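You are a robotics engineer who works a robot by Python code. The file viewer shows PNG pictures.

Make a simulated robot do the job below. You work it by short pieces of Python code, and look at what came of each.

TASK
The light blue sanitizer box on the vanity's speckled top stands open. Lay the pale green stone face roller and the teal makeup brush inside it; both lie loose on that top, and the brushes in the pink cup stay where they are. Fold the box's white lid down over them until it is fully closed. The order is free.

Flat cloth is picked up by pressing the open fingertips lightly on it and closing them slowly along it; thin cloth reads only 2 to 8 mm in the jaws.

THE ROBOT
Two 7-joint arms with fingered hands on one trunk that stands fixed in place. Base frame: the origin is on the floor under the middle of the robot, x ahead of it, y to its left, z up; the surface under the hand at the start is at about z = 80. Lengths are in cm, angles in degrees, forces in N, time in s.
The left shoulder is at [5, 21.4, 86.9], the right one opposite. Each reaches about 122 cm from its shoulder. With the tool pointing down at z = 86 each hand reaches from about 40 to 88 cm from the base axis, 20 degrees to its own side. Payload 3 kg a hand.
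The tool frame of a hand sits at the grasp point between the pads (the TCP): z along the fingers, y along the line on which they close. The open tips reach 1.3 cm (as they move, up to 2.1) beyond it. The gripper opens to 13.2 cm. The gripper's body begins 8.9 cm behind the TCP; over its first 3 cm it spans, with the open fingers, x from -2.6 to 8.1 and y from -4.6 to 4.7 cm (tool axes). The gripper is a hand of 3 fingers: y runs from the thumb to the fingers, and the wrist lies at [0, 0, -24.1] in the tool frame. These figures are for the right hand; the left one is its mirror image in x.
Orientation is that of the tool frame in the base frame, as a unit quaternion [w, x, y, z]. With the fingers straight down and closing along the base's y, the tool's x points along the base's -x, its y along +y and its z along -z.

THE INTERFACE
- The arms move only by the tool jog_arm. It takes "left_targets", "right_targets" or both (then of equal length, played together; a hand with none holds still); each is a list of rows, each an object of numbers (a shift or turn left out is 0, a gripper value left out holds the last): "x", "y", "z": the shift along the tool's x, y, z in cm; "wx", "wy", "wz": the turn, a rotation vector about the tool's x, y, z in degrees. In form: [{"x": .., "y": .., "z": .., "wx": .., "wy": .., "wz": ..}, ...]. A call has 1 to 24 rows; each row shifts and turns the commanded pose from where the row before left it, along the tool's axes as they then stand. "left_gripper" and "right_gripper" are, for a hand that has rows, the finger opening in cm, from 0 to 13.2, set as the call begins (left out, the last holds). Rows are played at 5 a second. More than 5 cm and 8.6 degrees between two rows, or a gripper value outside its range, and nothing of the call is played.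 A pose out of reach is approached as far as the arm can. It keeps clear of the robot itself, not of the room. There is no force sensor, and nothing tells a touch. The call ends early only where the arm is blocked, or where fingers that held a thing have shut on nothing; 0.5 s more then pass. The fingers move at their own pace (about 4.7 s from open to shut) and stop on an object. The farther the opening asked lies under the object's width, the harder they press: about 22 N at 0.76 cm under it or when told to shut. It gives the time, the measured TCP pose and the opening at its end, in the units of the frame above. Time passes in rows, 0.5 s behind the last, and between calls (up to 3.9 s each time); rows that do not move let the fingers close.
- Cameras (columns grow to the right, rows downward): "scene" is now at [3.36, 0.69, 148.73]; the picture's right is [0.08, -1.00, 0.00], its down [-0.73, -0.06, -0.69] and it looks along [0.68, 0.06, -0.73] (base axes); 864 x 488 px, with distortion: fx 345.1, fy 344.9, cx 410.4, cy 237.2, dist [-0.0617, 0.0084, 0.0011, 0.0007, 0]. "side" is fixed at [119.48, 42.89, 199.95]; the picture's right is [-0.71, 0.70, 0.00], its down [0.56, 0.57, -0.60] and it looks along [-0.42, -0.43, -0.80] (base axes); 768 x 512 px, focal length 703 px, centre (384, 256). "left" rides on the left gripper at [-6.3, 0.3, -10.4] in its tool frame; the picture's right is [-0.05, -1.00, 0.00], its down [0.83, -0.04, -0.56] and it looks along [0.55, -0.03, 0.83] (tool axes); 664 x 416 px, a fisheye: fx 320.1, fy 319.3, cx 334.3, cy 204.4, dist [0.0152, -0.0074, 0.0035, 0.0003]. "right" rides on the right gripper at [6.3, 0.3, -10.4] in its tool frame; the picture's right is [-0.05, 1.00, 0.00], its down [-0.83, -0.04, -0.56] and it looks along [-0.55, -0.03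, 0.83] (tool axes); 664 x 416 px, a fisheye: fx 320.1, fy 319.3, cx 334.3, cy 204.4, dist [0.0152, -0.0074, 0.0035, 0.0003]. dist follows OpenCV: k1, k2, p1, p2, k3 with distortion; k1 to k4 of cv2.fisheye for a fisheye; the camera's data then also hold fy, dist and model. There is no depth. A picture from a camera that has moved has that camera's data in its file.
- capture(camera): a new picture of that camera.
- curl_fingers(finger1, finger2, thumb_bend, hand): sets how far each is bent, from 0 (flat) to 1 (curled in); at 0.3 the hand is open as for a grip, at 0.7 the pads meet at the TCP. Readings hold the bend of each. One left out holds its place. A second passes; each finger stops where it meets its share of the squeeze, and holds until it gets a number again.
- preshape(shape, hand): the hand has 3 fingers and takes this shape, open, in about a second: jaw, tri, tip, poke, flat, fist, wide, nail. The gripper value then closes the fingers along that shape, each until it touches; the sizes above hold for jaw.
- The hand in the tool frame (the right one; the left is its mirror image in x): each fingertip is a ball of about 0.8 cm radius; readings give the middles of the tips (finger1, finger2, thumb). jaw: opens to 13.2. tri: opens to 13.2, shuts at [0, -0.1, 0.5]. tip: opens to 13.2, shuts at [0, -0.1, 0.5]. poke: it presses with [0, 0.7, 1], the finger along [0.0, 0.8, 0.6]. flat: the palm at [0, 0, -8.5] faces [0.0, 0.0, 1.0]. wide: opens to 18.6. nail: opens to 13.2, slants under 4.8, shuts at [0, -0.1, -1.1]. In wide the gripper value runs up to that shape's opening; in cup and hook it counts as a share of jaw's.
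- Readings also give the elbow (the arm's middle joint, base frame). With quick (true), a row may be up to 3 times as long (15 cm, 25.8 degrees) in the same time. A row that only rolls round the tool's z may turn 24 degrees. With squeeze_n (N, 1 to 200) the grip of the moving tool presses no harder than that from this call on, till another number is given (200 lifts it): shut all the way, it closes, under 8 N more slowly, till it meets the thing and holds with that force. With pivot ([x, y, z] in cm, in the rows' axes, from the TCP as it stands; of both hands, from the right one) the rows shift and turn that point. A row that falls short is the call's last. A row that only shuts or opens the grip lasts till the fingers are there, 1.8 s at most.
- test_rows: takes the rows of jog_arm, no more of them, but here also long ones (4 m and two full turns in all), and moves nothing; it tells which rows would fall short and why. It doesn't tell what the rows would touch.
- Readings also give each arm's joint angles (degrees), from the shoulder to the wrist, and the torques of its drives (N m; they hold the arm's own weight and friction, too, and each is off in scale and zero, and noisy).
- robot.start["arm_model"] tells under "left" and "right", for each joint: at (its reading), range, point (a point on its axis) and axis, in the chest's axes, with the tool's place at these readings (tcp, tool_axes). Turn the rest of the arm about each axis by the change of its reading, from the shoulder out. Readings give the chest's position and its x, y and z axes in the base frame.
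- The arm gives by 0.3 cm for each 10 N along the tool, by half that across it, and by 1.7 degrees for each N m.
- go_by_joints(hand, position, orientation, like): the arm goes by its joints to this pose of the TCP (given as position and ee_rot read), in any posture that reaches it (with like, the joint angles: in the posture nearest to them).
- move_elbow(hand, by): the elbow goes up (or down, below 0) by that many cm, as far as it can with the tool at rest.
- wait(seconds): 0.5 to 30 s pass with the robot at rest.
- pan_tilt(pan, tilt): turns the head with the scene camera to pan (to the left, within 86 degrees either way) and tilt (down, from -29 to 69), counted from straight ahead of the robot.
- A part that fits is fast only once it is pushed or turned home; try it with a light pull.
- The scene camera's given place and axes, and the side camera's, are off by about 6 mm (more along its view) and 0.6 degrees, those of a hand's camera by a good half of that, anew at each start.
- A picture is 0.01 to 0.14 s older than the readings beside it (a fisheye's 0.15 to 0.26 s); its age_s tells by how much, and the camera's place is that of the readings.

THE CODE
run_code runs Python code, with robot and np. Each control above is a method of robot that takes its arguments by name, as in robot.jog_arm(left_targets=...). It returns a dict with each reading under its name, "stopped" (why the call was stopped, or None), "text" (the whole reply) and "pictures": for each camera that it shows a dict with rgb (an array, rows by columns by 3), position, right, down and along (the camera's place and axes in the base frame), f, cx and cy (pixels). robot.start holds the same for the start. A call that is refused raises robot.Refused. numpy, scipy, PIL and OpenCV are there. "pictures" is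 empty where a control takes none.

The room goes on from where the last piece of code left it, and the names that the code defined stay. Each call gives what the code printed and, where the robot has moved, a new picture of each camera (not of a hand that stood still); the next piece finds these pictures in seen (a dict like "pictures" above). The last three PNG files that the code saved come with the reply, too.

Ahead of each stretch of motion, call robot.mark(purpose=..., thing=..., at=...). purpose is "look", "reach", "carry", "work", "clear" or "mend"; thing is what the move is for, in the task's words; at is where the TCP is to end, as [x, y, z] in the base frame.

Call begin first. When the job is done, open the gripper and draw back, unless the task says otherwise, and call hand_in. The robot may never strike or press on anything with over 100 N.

Request:
begin()

```text
The code runs in /workdir/runs/start0.
time_s: 0.0
left_position: [41.47, 13.55, 123.95]
left_ee_rot: [0.0, 0.064, 0.998, 0.0]
left_width: 13.19
left_shape: jaw
left_bend: [0.3, 0.3, 0.3]
left_fingertips: [[-1.23, 7.37, 0.55], [1.19, 7.4, 0.44], [0.01, -7.52, 0.41]]
left_joint angles: [-14.5, -0.2, 1.2, 17.5, -2.6, 36.8, 96.3]
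left_joint torques: [0.06, -9.17, -0.35, -4.17, -0.12, 0.03, -0.01]
left_elbow: [17.05, 19.51, 151.38]
right_position: [53.69, -32.95, 114.61]
right_ee_rot: [0.0, 0.064, 0.998, 0.0]
right_width: 13.19
right_shape: jaw
right_bend: [0.3, 0.3, 0.3]
right_fingertips: [[1.23, 7.42, 0.51], [-1.2, 7.31, 0.46], [-0.03, -7.56, 0.43]]
right_joint angles: [12.8, 5.3, 0.3, 16.7, -0.6, 32.3, -95.8]
right_joint torques: [-0.34, -14.15, 0.03, -4.28, -0.13, 0.23, -0.13]
right_elbow: [29.85, -27.45, 146.58]
chest position: [0.03, 0.09, 95.45]
chest axes: [[1.0, 0.0, 0.0], [0.0, 1.0, 0.0], [0.0, 0.0, 1.0]]
head pan, tilt: [4.7, 46.8]
at 0 s; pictures: scene, right, left, side
```

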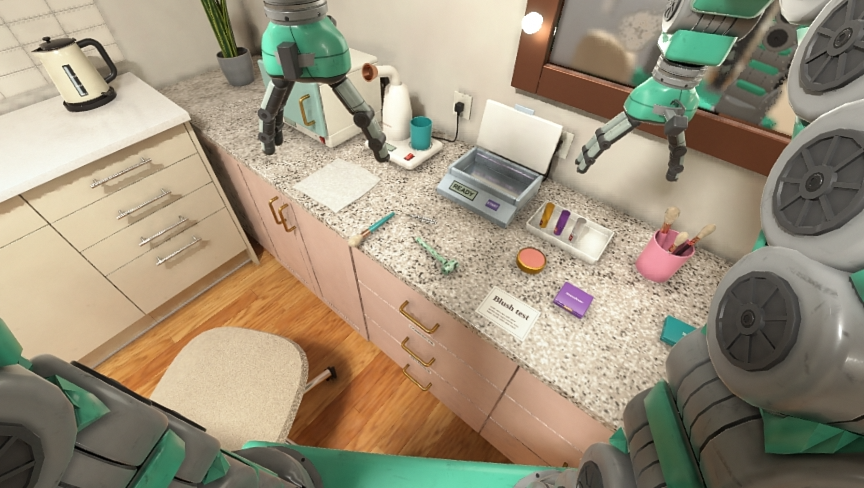

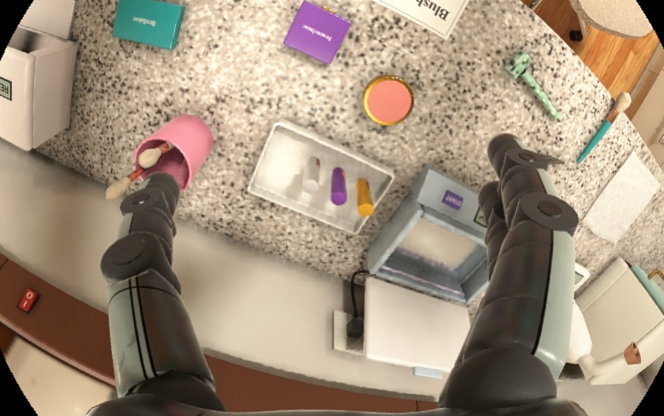

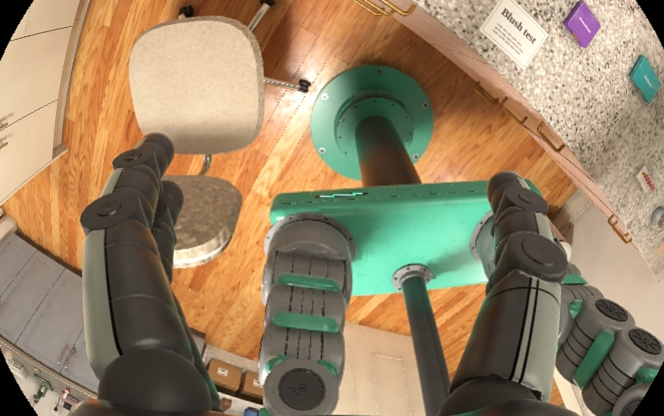

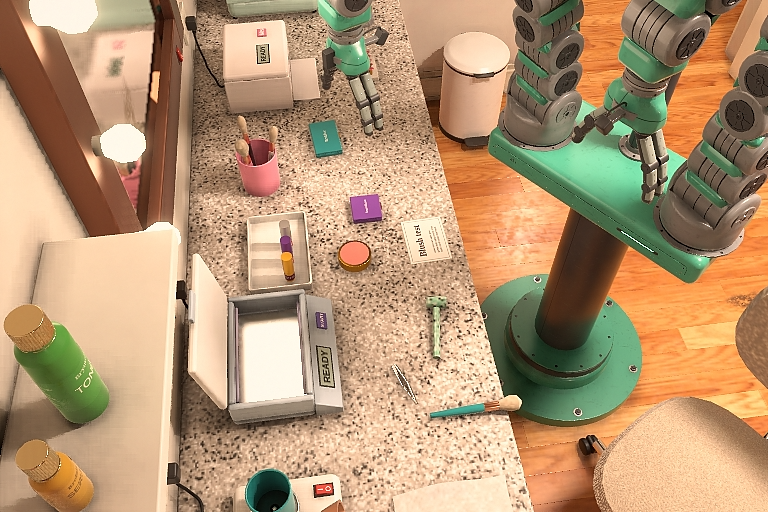

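```python
from PIL import Image
import cv2, json
print(robot.start.keys())
P=robot.start['pictures']
for k,v in P.items():
    print(k,{a:b for a,b in v.items() if a!='rgb'})
print(robot.start['arm_model'])
def crop(pic,box,s,name):
    im=Image.fromarray(pic['rgb']).crop(box)
    im=im.resize((im.width*s,im.height*s),Image.LANCZOS); im.save(name)
crop(P['scene'],(330,80,600,300),4,'a.png')
crop(P['side'],(170,230,540,450),3,'b.png')
crop(P['right'],(340,30,664,400),3,'c.png')
```

```text
dict_keys(['stopped', 'text', 'time_s', 'left_position', 'left_ee_rot', 'left_width', 'left_shape', 'left_bend', 'left_fingertips', 'left_joint angles', 'left_joint torques', 'left_elbow', 'right_position', 'right_ee_rot', 'right_width', 'right_shape', 'right_bend', 'right_fingertips', 'right_joint angles', 'right_joint torques', 'right_elbow', 'chest position', 'chest axes', 'head pan, tilt', 'pictures', 'arm_model'])
scene {'position': array([  3.36,   0.69, 148.73]), 'right': array([ 0.0826, -0.9966,  0.    ]), 'down': array([-0.726 , -0.0602, -0.6851]), 'along': array([ 0.6827,  0.0566, -0.7285]), 'f': 345.1, 'cx': 410.4, 'cy': 237.2, 'fy': 344.9, 'dist': array([-0.0617,  0.0084,  0.0011,  0.0007,  0.    ]), 'model': 'radial', 'age_s': 0.037}
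right {'position': array([ 47.43, -31.85, 125.03]), 'right': array([ 1.771e-01,  9.842e-01, -2.000e-04]), 'down': array([ 0.818 , -0.1471,  0.5561]), 'along': array([ 0.5474, -0.0987, -0.8311]), 'f': 320.1, 'cx': 334.3, 'cy': 204.4, 'fy': 319.3, 'dist': array([ 0.0152, -0.0074,  0.0035,  0.0003]), 'model': 'fisheye', 'age_s': 0.207}
left {'position': array([ 47.7 ,  13.01, 134.29]), 'right': array([-7.530e-02, -9.972e-01,  2.000e-04]), 'down': array([-0.8288,  0.0626,  0.5561]), 'along': array([-0.5545,  0.0417, -0.8311]), 'f': 320.1, 'cx': 334.3, 'cy': 204.4, 'fy': 319.3, 'dist': array([ 0.0152, -0.0074,  0.0035,  0.0003]), 'model': 'fisheye', 'age_s': 0.219}
side {'position': array([119.48,  42.89, 199.95]), 'right': array([-0.712 ,  0.7022,  0.    ]), 'down': array([ 0.5597,  0.5676, -0.6038]), 'along': array([-0.424 , -0.4299, -0.7971]), 'f': 703.4, 'cx': 384.0, 'cy': 256.0, 'age_s': 0.052}
{'left': {'at': [-14.49, -0.17, 1.21, 17.5, -2.58, 36.84, 96.33], 'range': [[-141.0, 141.0], [-24.0, 37.0], [-36.0, 36.0], [-17.0, 37.0], [-164.0, 164.0], [-39.0, 39.0], [-172.0, 172.0]], 'point': [[5.0, 21.37, -8.5], [4.94, 21.39, 15.15], [4.85, 21.58, 30.3], [17.12, 19.52, 56.01], [24.02, 17.85, 58.67], [41.46, 13.63, 52.76], [41.46, 13.63, 46.76]], 'axis': [[0.0, 0.0, 1.0], [0.7508, 2.9045, 0.0], [-1.9363, 0.5005, -0.0178], [1.0016, 3.8689, -0.1687], [-0.9103, 0.2204, -0.3504], [0.706, 2.9157, -0.0003], [0.0004, 0.0, 1.0]], 'slides': [False, False, False, False, False, False, False], 'tcp': [41.45, 13.63, 28.63], 'tool_axes': [[-0.9919, 0.1268, 0.0004], [0.1268, 0.9919, 0.0], [-0.0004, 0.0, -1.0]]}, 'right': {'at': [12.85, 5.34, 0.3, 16.74, -0.58, 32.34, -95.81], 'range': [[-141.0, 141.0], [-24.0, 37.0], [-36.0, 36.0], [-17.0, 37.0], [-164.0, 164.0], [-39.0, 39.0], [-172.0, 172.0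]], 'point': [[5.0, -21.38, -8.5], [7.06, -21.84, 14.99], [11.12, -22.81, 29.55], [29.47, -27.28, 51.18], [36.8, -28.98, 52.11], [53.74, -32.92, 43.27], [53.74, -32.92, 37.27]], 'axis': [[0.0, 0.0, -1.0], [0.6672, 2.9249, 0.0], [1.8742, -0.4275, -0.552], [0.9008, 3.897, 0.0403], [0.9667, -0.2247, 0.1225], [0.6793, 2.9221, -0.0001], [0.0, 0.0, -1.0]], 'slides': [False, False, False, False, False, False, False], 'tcp': [53.75, -32.92, 19.13], 'tool_axes': [[-0.9919, 0.1267, 0.0], [0.1267, 0.9919, 0.0], [0.0, 0.0, -1.0]]}}
at 0 s; pictures: a.png, b.png, c.png
```

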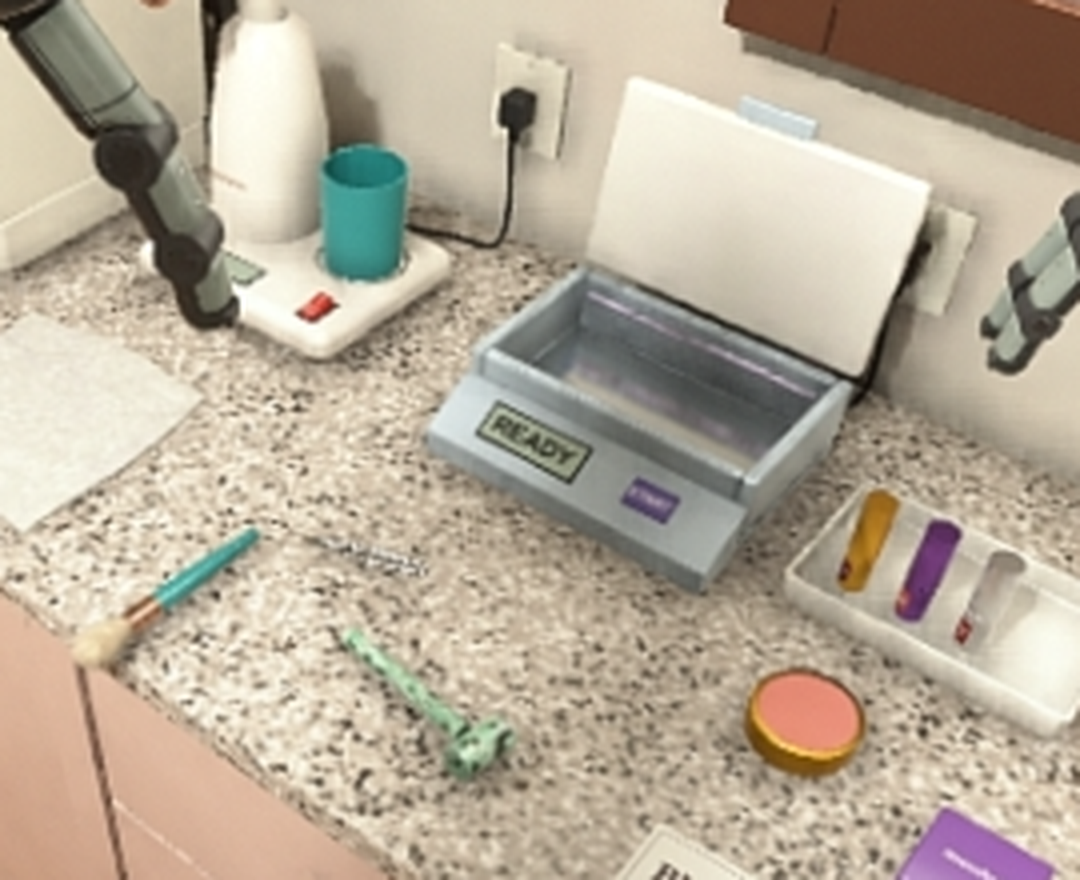

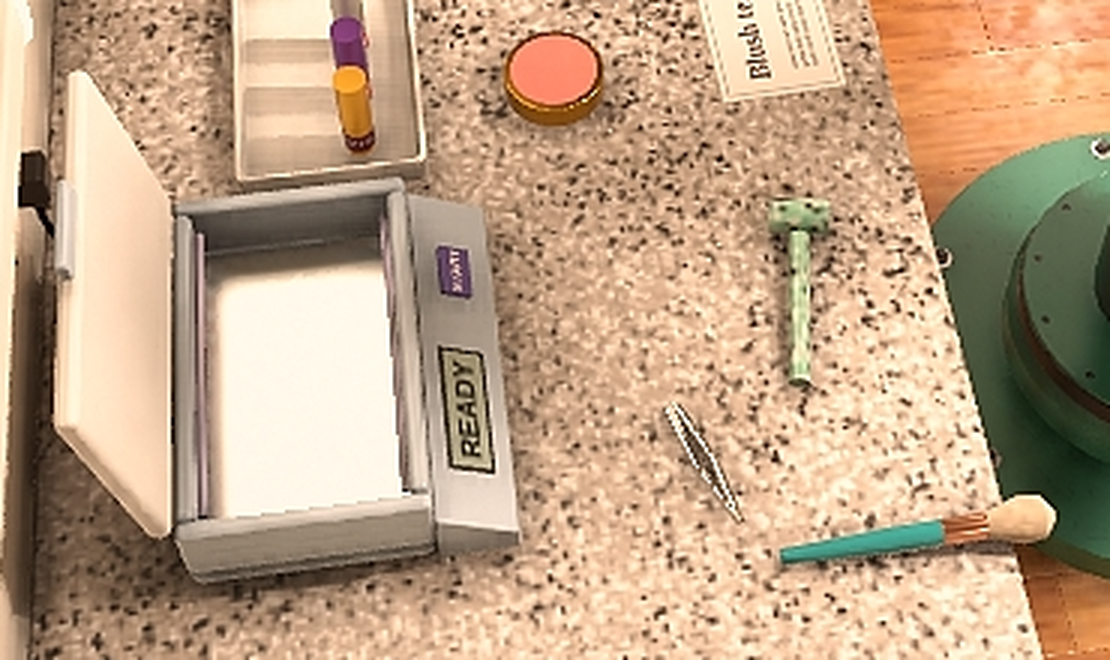

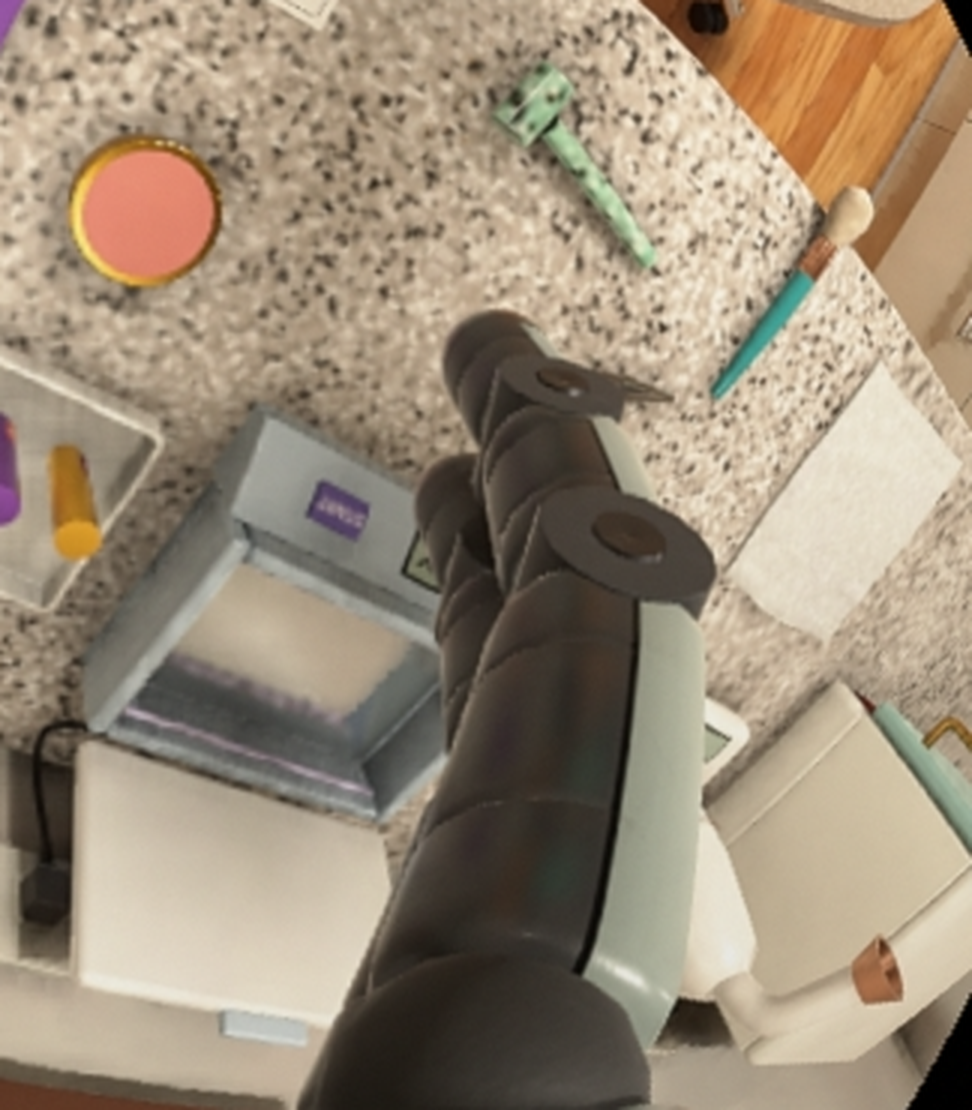

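```python
from scipy.spatial.transform import Rotation as Rot
def Kmat(p): return np.array([[p['f'],0,p['cx']],[0,p.get('fy',p['f']),p['cy']],[0,0,1.]])
def ray(p,uv):
    pts=np.array(uv,float).reshape(1,1,2)
    m=p.get('model')
    if m=='fisheye': n=cv2.fisheye.undistortPoints(pts,Kmat(p),np.array(p['dist'],float)).ravel()
    elif m: n=cv2.undistortPoints(pts,Kmat(p),np.array(p['dist'],float)).ravel()
    else: n=np.array([(uv[0]-p['cx'])/p['f'],(uv[1]-p['cy'])/p['f']])
    d=n[0]*p['right']+n[1]*p['down']+p['along']
    return np.array(p['position'],float),d/np.linalg.norm(d)
def proj(p,X):
    X=np.array(X,float).reshape(-1,3)-p['position']
    c=np.stack([X@p['right'],X@p['down'],X@p['along']],1)
    m=p.get('model')
    if m=='fisheye': uv=cv2.fisheye.projectPoints(c.reshape(-1,1,3),np.zeros(3),np.zeros(3),Kmat(p),np.array(p['dist'],float))[0]
    elif m: uv=cv2.projectPoints(c,np.zeros(3),np.zeros(3),Kmat(p),np.array(p['dist'],float))[0]
    else: uv=c[:,:2]/c[:,2:]*p['f']+[p['cx'],p['cy']]
    return uv.reshape(-1,2)
def onz(p,uv,z):
    o,d=ray(p,uv); return o+d*(z-o[2])/d[2]
def tri(obs):
    A=np.zeros((3,3));b=np.zeros(3);rs=[]
    for p,uv in obs:
        o,d=ray(p,uv);M=np.eye(3)-np.outer(d,d);A+=M;b+=M@o;rs.append((o,M))
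    X=np.linalg.solve(A,b)
    return X.round(2),[round(float(np.linalg.norm(M@(X-o))),2) for o,M in rs]
def A(x,y): return (P['scene'],(330+x/4-.5,80+y/4-.5))
def B(x,y): return (P['side'],(170+x/3-.5,230+y/3-.5))
def C(x,y): return (P['right'],(340+x/3-.5,30+y/3-.5))
pts={
'brush_tail':[A(257,535),B(781,556),C(716,396)],
'brush_fer':[A(160,598),B(943,533),C(806,276)],
'brush_tip':[A(78,658),B(1055,516),C(862,190)],
'roller_tail':[A(347,635),B(800,383),C(652,265)],
'roller_head':[A(480,748),B(800,216),C(534,105)],
'blush':[A(808,712),B(554,69),C(147,214)],
'panel_R_low':[A(703,582),B(483,207),C(265,416)],
'rim_FR':[A(748,480),B(400,181),C(240,543)],
'rim_BR':[A(848,383),B(177,208),C(95,730)],
'rim_BL':[A(585,268),B(175,527),C(385,820)],
'rim_FL':[A(477,348),B(430,499)],
'lid_TR':[A(930,187),B(84,72),C(80,985)],
'lid_TL':[A(632,80),B(64,430)],
'tab_R':[A(816,122),B(63,182),C(222,1035)],
'tab_L':[A(742,97),B(61,272),C(305,1043)],
'paper':[A(660,827),B(724,101),C(318,28)],
'tweez':[A(305,538),B(742,520),C(670,398)],
}
for k,v in pts.items(): print(k,*tri(v))
```

```text
brush_tail [75.68 10.61 80.6 ] [1.02, 0.45, 0.76]
brush_fer [67.79 16.49 81.24] [1.04, 0.29, 0.91]
brush_tip [62.05 20.76 81.25] [1.13, 0.47, 0.86]
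roller_tail [66.28  3.42 80.79] [1.0, 0.46, 0.72]
roller_head [57.02 -5.34 81.07] [0.87, 0.27, 0.71]
blush [ 60.67 -25.83  82.02] [0.87, 0.09, 0.87]
panel_R_low [ 72.15 -20.61  81.88] [0.96, 0.25, 0.88]
rim_FR [ 76.64 -23.17  87.02] [1.18, 0.19, 1.12]
rim_BR [ 88.2  -31.8   87.19] [1.08, 0.28, 1.09]
rim_BL [101.73 -13.27  87.44] [1.2, 0.41, 1.04]
rim_FL [90.14 -3.98 88.3 ] [0.36, 0.36]
lid_TR [ 90.49 -33.78 102.05] [1.03, 0.53, 1.13]
lid_TL [104.81 -14.15 102.83] [0.13, 0.13]
tab_R [ 96.33 -26.92 103.35] [1.18, 0.4, 1.19]
tab_L [ 99.82 -22.18 103.23] [1.16, 0.39, 1.16]
paper [ 52.93 -16.36  79.73] [0.83, 0.2, 0.7]
tweez [75.66  7.1  80.33] [1.15, 0.39, 0.97]
at 0 s; pictures: none, as the robot has not moved
```

```python
from PIL import ImageDraw
def Rq(q): return Rot.from_quat([q[1],q[2],q[3],q[0]]).as_matrix()
def tips(r,h): return np.array(r[h+'_position'])+np.array(r[h+'_fingertips'])@Rq(r[h+'_ee_rot']).T
def show(pic,box,s,name,X=None,lines=None):
    im=Image.fromarray(pic['rgb']).crop(box)
    im=im.resize((im.width*s,im.height*s),Image.LANCZOS)
    d=ImageDraw.Draw(im)
    f=lambda uv:((uv[0]+.5-box[0])*s,(uv[1]+.5-box[1])*s)
    if X is not None:
        for uv in proj(pic,X):
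            x,y=f(uv); d.ellipse([x-3,y-3,x+3,y+3],outline=(255,0,0),width=2)
    if lines is not None:
        for L in lines:
            d.line([f(u) for u in proj(pic,L)],fill=(255,0,255),width=1)
    im.save(name)
r=robot.start
T=np.vstack([tips(r,'left'),tips(r,'right')])
print(T)
show(P['scene'],(240,60,720,220),3,'a.png',T)
show(P['side'],(300,30,700,230),4,'b.png',T)
show(P['right'],(0,0,664,416),2,'c.png',T[3:])
```

```text
[[ 43.63130399  20.70252159 123.4       ]
 [ 41.23495858  21.04138542 123.51      ]
 [ 40.49954309   6.09287499 123.54      ]
 [ 53.41784086 -25.43366915 114.1       ]
 [ 55.81388585 -25.853155   114.15      ]
 [ 52.75410619 -40.45190661 114.18      ]]
at 0 s; pictures: a.png, b.png, c.png
```

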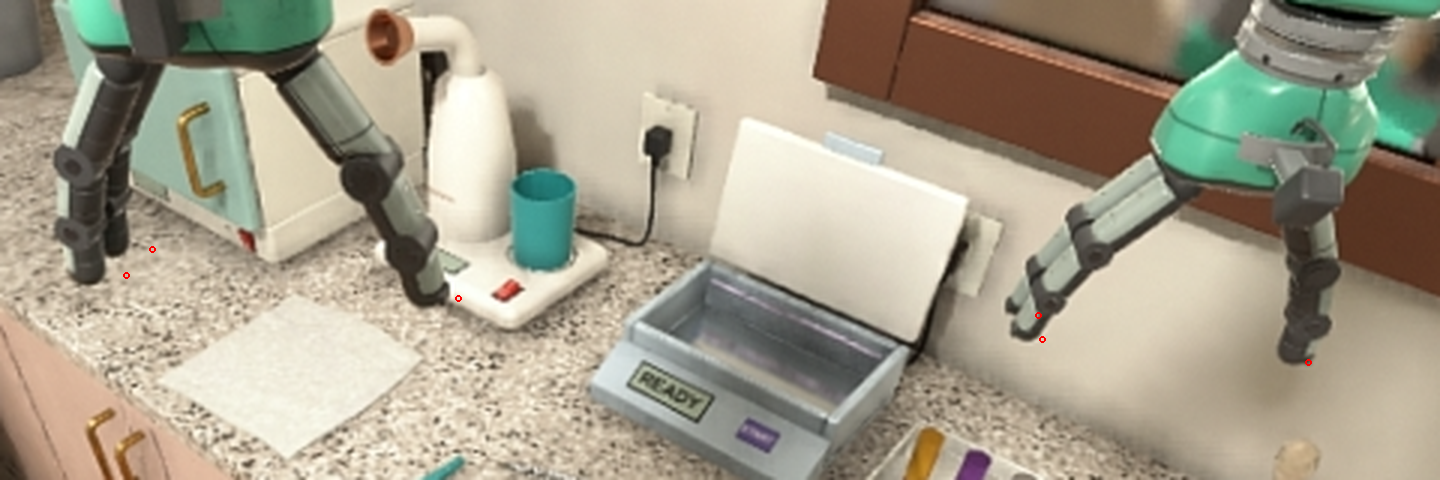

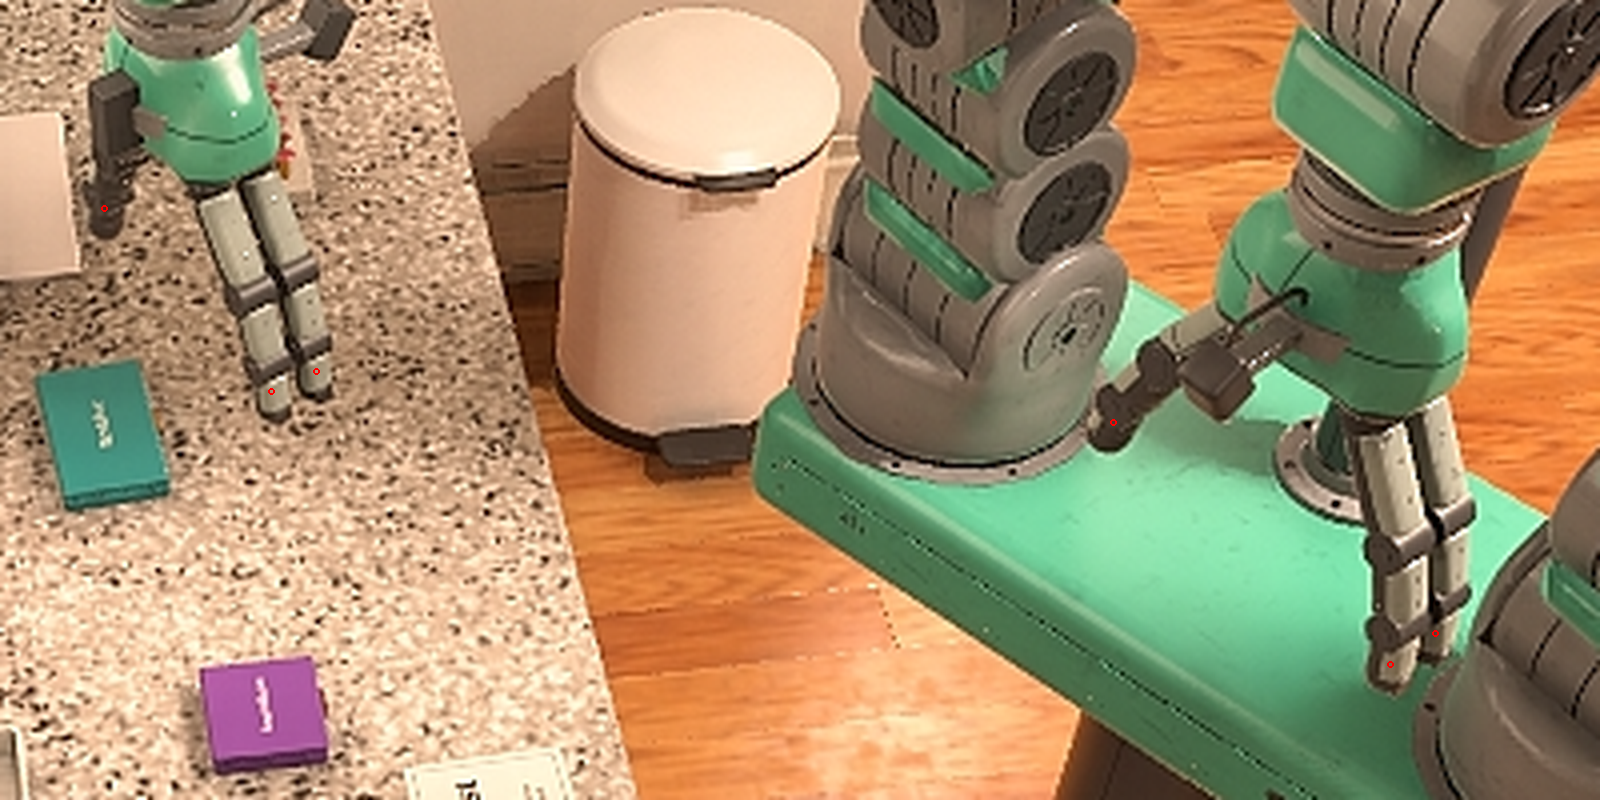

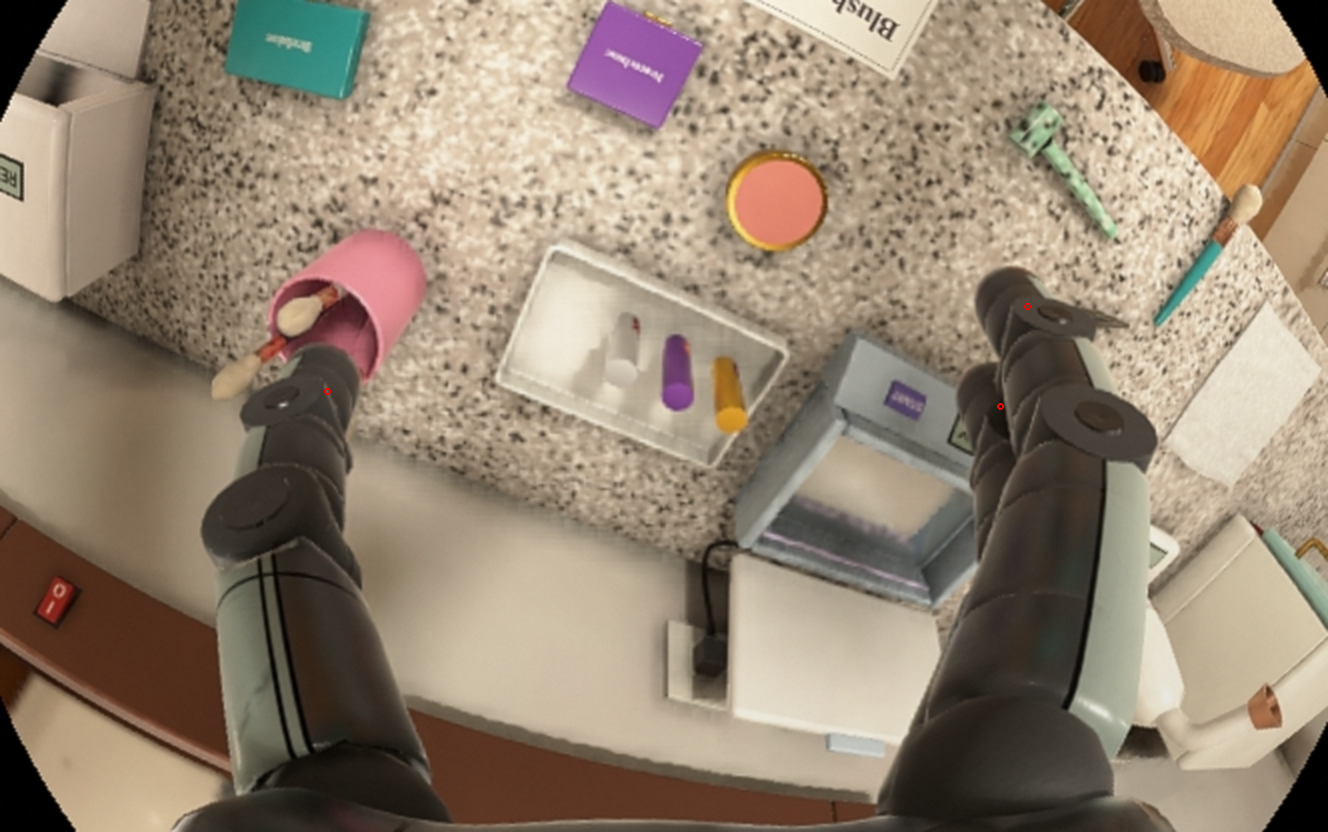

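```python
from scipy.optimize import least_squares
def corr(p,c):
    q=dict(p); M=np.stack([p['right'],p['down'],p['along']],1)
    U,_,Vt=np.linalg.svd(M); M=U@Vt
    M2=M@Rot.from_rotvec(np.radians(c[3:6])).as_matrix()
    q['position']=np.array(p['position'])+M@c[:3]; q['right'],q['down'],q['along']=M2.T
    return q
cams=['scene','side','right','left']
def name_of(p):
    for k in P:
        if P[k] is p: return k
OBS={k:[(name_of(p),p,uv) for p,uv in v] for k,v in pts.items()}
def cv(cam,box,s,x,y,pic=None): return (cam,pic or P[cam],(box[0]+x/s-.5,box[1]+y/s-.5))
KNOWN=[(T[0],cv('scene',(240,60),3,115,243)),(T[1],cv('scene',(240,60),3,87,266)),(T[2],cv('scene',(240,60),3,428,289)),
(T[3],cv('scene',(240,60),3,1026,326)),(T[4],cv('scene',(240,60),3,1019,301)),(T[5],cv('scene',(240,60),3,1294,349)),
(T[0],cv('side',(300,30),4,1388,675)),(T[1],cv('side',(300,30),4,1434,646)),(T[2],cv('side',(300,30),4,1108,433)),
(T[3],cv('side',(300,30),4,317,385)),(T[4],cv('side',(300,30),4,274,404)),(T[5],cv('side',(300,30),4,106,221)),
(T[3],cv('right',(0,0),2,1010,300)),(T[4],cv('right',(0,0),2,988,395)),(T[5],cv('right',(0,0),2,325,378))]
show(P['scene'],(460,180,720,360),5,'a.png')
show(P['side'],(220,100,470,300),5,'b.png')
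show(P['left'],(440,0,664,130),5,'c.png')
```

```text
at 0 s; pictures: a.png, b.png, c.png
```

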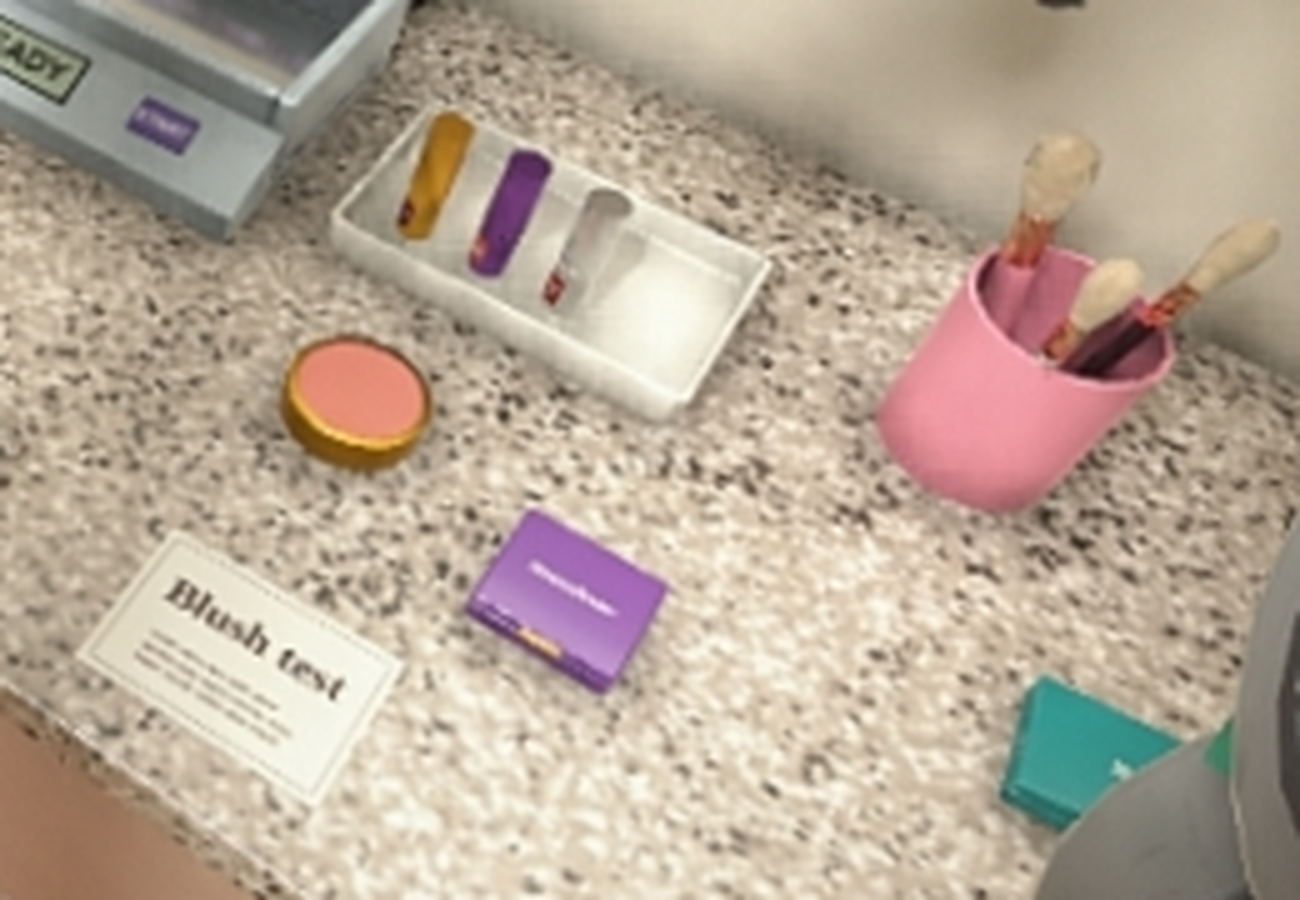

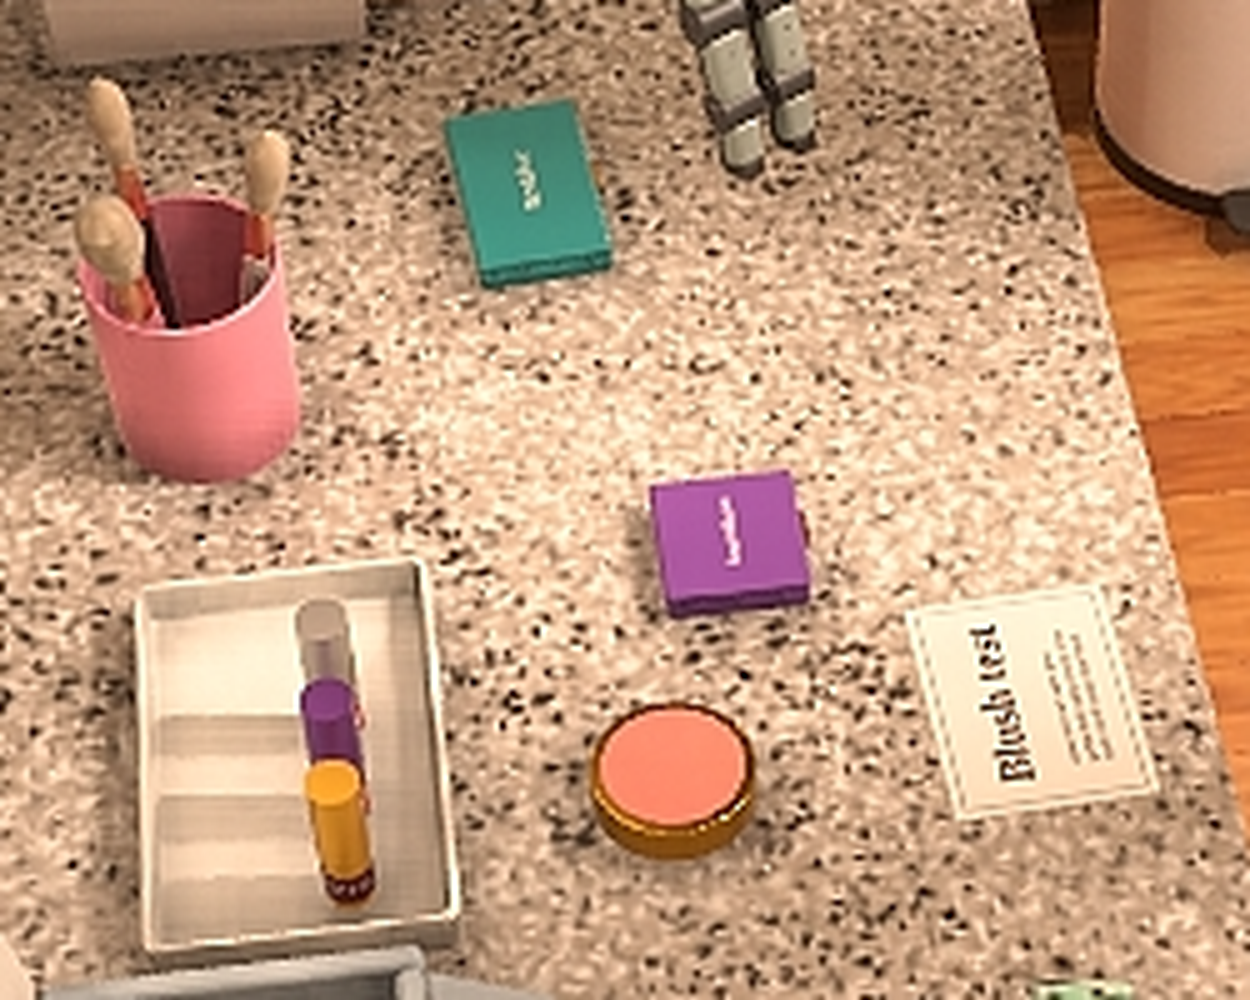

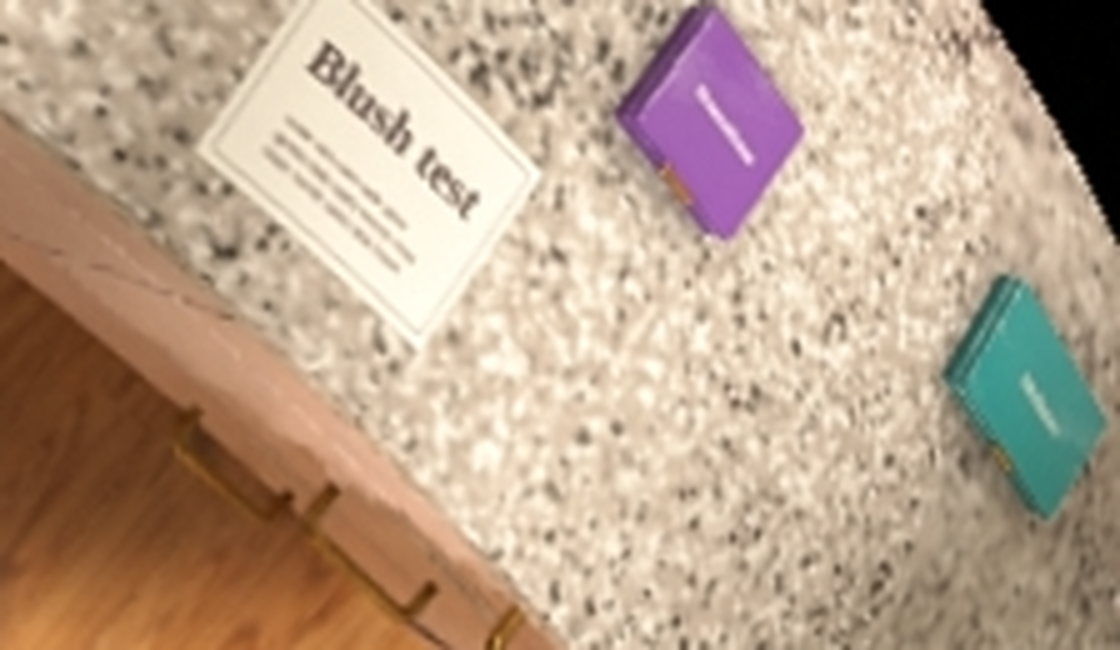

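```python
a2=lambda x,y:cv('scene',(460,180),5,x,y)
b2=lambda x,y:cv('side',(220,100),5,x,y)
l2=lambda x,y:cv('left',(440,0),5,x,y)
r2=lambda x,y:cv('right',(0,0),2,x,y)
OBS['paper']=[a2(172,532),b2(957,819),r2(893,78)]
OBS['paper2']=[a2(404,665),b2(906,607),l2(541,175)]
OBS['paper3']=[a2(311,807),b2(1101,585),l2(418,348)]
OBS['paper4']=[a2(76,657),b2(1159,792),l2(199,151)]
OBS['pur1']=[a2(533,510),b2(668,600),r2(658,128),l2(714,8)]
OBS['pur2']=[a2(666,582),b2(649,486),r2(567,88),l2(805,129)]
OBS['purc']=[a2(572,590),b2(731,530),r2(635,66),l2(726,126)]
OBS['teal1']=[a2(1043,677),b2(481,271),r2(347,98),l2(1019,278)]
OBS['tealc']=[b2(526,182),r2(289,44),l2(1040,403)]
OBS['tray1']=[a2(771,263),b2(135,593),r2(497,381)]
OBS['tray2']=[a2(684,404),b2(421,560),r2(553,244)]
OBS['tray3']=[a2(333,215),b2(458,913),r2(789,353)]
def BA():
    keys=list(OBS)
    X0=np.array([tri([(p,uv) for _,p,uv in OBS[k]])[0] for k in keys])
    def res(v):
        c={n:v[6*i:6*i+6] for i,n in enumerate(cams)}; X=v[24:].reshape(-1,3); out=[]
        cache={}
        def cp(n,p):
            if id(p) not in cache: cache[id(p)]=corr(p,c[n])
            return cache[id(p)]
        for n in cams:
            s=.6 if n in('scene','side') else .35
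            out+=list(c[n]/np.array([s,s,1.5*s,s,s,s]))
        for k,x in zip(keys,X):
            for n,p,uv in OBS[k]: out+=list((proj(cp(n,p),x)[0]-uv)/.6)
        for x,(n,p,uv) in KNOWN: out+=list((proj(cp(n,p),x)[0]-uv)/(1.2 if n in('scene','side') else 4))
        zs=[x[2] for k,x in zip(keys,X) if k.startswith('paper')]
        out+=list((np.array(zs)-np.mean(zs))/.05)
        return np.array(out)
    s=least_squares(res,np.r_[np.zeros(24),X0.ravel()],loss='soft_l1',f_scale=2)
    return {n:s.x[6*i:6*i+6] for i,n in enumerate(cams)},dict(zip(keys,s.x[24:].reshape(-1,3))),s
CC,XX,s=BA()
np.set_printoptions(suppress=True,precision=2,linewidth=150)
print(CC,np.sqrt(np.mean(s.fun**2)))
for k in XX: print(k,XX[k],[np.round(proj(corr(p,CC[n]),XX[k])[0]-uv,1) for n,p,uv in OBS[k]])
for x,(n,p,uv) in KNOWN: print(n,proj(corr(p,CC[n]),x)[0]-uv)
```

```text
{'scene': array([ 1.11, -0.11,  0.78, -0.51,  0.24,  0.39]), 'side': array([-0.15, -0.42, -0.65,  0.02,  0.01,  0.15]), 'right': array([ 0.3 ,  0.25, -0.23,  0.05, -0.03, -0.05]), 'left': array([-0.08,  0.11, -0.3 ,  0.04, -0.03,  0.3 ])} 0.6431088261750592
brush_tail [75.38  9.89 80.7 ] [array([-0.1, -0.5]), array([ 0.3, -0. ]), array([-0.4, -0.1])]
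brush_fer [67.49 15.85 81.24] [array([-1. ,  1.2]), array([-0.4, -0.4]), array([0.1, 0.6])]
brush_tip [61.82 20.05 81.35] [array([-0. ,  0.8]), array([-0.2, -0.1]), array([0.3, 0.4])]
roller_tail [65.99  2.76 81.04] [array([ 0.3, -0.9]), array([0.2, 0.2]), array([-0.1, -0.4])]
roller_head [56.73 -5.87 81.36] [array([-0.1, -0.4]), array([0., 0.]), array([-0.1, -0.2])]
blush [ 60.31 -26.28  82.1 ] [array([0.1, 0.1]), array([0.1, 0. ]), array([0. , 0.1])]
panel_R_low [ 71.79 -21.15  82.02] [array([ 0.5, -0.9]), array([-0.2,  0.3]), array([ 0.1, -0.7])]
rim_FR [ 76.19 -23.77  86.97] [array([0.7, 0.7]), array([0.2, 0.2]), array([0.2, 0.4])]
rim_BR [ 87.83 -32.4   87.03] [array([-0.2,  0.2]), array([-0.1, -0.1]), array([0., 0.])]
rim_BL [101.3  -14.02  87.26] [array([ 0.2, -0.1]), array([2.3, 0.5]), array([-1.4,  1.2])]
rim_FL [89.81 -5.31 87.18] [array([ 0., -0.]), array([0., 0.])]
lid_TR [ 90.07 -34.4  101.94] [array([ 0. , -0.4]), array([-1.2, -0.9]), array([ 0.8, -1.2])]
lid_TL [104.59 -15.75 101.49] [array([-0.1,  0.1]), array([-0.1, -0.1])]
tab_R [ 95.84 -27.61 103.19] [array([ 0.4, -0. ]), array([-0.2, -0.1]), array([ 0.4, -0.3])]
tab_L [ 99.33 -22.88 103.02] [array([-0.1,  0.1]), array([-0.1, -0.1]), array([0.1, 0. ])]
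paper [ 52.61 -16.7   80.07] [array([ 0.4, -0.3]), array([0.7, 0.1]), array([-0.1,  0.1])]
tweez [75.31  6.41 80.36] [array([0.1, 0.4]), array([-0.3,  0. ]), array([ 0.4, -0. ])]
paper2 [ 45.93 -26.51  80.08] [array([0.1, 0. ]), array([0. , 0.6]), array([0.2, 0.2])]
paper3 [ 38.71 -21.35  80.08] [array([0.2, 0. ]), array([-0.1,  0.1]), array([-0.2,  0. ])]
paper4 [ 45.4  -11.73  80.07] [array([ 0.2, -0.1]), array([ 0.2, -0.3]), array([-0.2, -0.2])]
pur1 [ 53.88 -33.54  81.54] [array([-0.2,  0.2]), array([-0.1, -0.2]), array([-0., -0.]), array([ 0.1, -0.1])]
pur2 [ 49.97 -38.87  81.75] [array([0.3, 0.4]), array([ 0.1, -0. ]), array([0.3, 0.3]), array([0.1, 0. ])]
purc [ 49.33 -34.23  81.9 ] [array([-0.1, -0.3]), array([-0.1,  0.2]), array([-0.2, -0.4]), array([ 0. , -0.2])]
teal1 [ 46.13 -54.72  81.52] [array([-1.1,  0.1]), array([0.3, 0.1]), array([-0.9,  0.2]), array([0. , 0.1])]
tealc [ 40.64 -57.83  81.69] [array([-0.3, -0.3]), array([ 0.2, -0.1]), array([-0.1,  0.1])]
tray1 [ 70.68 -49.91  82.29] [array([-0.6,  0.1]), array([-0.1, -0.2]), array([-0.2,  0. ])]
tray2 [ 60.47 -42.37  82.27] [array([-0.1, -0.1]), array([0.3, 0.1]), array([-0.2,  0.1])]
tray3 [ 72.1  -26.67  82.62] [array([0.4, 0.3]), array([-0.2,  0. ]), array([0.3, 0. ])]
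scene [-0.08 -0.95]
scene [0.32 0.42]
scene [-0.99 -0.47]
scene [-0.44  0.1 ]
scene [0.73 0.11]
scene [-0.13 -0.32]
side [-0.34  0.08]
side [-0.7  -0.48]
side [0.82 0.37]
side [ 0.37 -0.2 ]
side [-0.1   0.17]
side [0.02 0.24]
right [ 0.11 -1.52]
right [-1.44  0.68]
right [-1.34  1.36]
at 0 s; pictures: none, as the robot has not moved
```

```python
Q={k:corr(P[k],CC[k]) for k in P}
ang=np.radians(53.5)
U=np.array([np.cos(ang),np.sin(ang),0]); V=np.array([np.sin(ang),-np.cos(ang),0]); Z=np.array([0,0,1.])
O=np.mean([XX[k] for k in('rim_FR','rim_BR','rim_BL','rim_FL')],0); O[2]=0
def tobox(X): X=np.array(X)-O; return np.array([X@U,X@V,X[2]])
def frombox(u,v,z): return O+u*U+v*V+z*Z
print(O)
for k in XX: print(k,tobox(XX[k]))
def avg(cam,n=6):
    ps=[robot.capture(camera=cam)['pictures'][cam] for _ in range(n)]
    p=corr(ps[0],CC[cam]); p['rgb']=np.mean([q['rgb'] for q in ps],0).astype(np.uint8); return p
show(Q['scene'],(420,0,660,240),5,'a.png')
show(Q['side'],(150,210,360,440),5,'b.png')
show(Q['right'],(300,150,520,416),5,'c.png')
```

```text
[ 88.78 -18.87   0.  ]
brush_tail [ 15.15 -27.88  80.7 ]
brush_fer [ 15.25 -37.77  81.24]
brush_tip [ 15.25 -44.83  81.35]
roller_tail [  3.83 -31.19  81.04]
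roller_head [ -8.61 -33.5   81.36]
blush [-22.89 -18.49  82.1 ]
panel_R_low [-11.94 -12.3   82.02]
rim_FR [-11.42  -7.21  86.97]
rim_BR [-11.44   7.28  87.03]
rim_BL [11.35  7.18 87.26]
rim_FL [11.51 -7.25 87.18]
lid_TR [-11.72  10.27 101.94]
lid_TL [ 11.91  10.85 101.49]
tab_R [ -2.83  10.87 103.19]
tab_L [  3.05  10.86 103.02]
paper [-19.77 -30.37  80.07]
tweez [ 12.31 -25.87  80.36]
paper2 [-31.63 -29.91  80.08]
paper3 [-31.78 -38.78  80.08]
paper4 [-20.06 -39.12  80.07]
pur1 [-32.56 -19.34  81.54]
pur2 [-39.17 -19.31  81.75]
purc [-35.81 -22.58  81.9 ]
teal1 [-54.19 -12.97  81.52]
tealc [-59.95 -15.53  81.69]
tray1 [-35.72   3.91  82.29]
tray2 [-35.73  -8.78  82.27]
tray3 [-16.19  -8.78  82.62]
at 0 s; pictures: a.png, b.png, c.png
```

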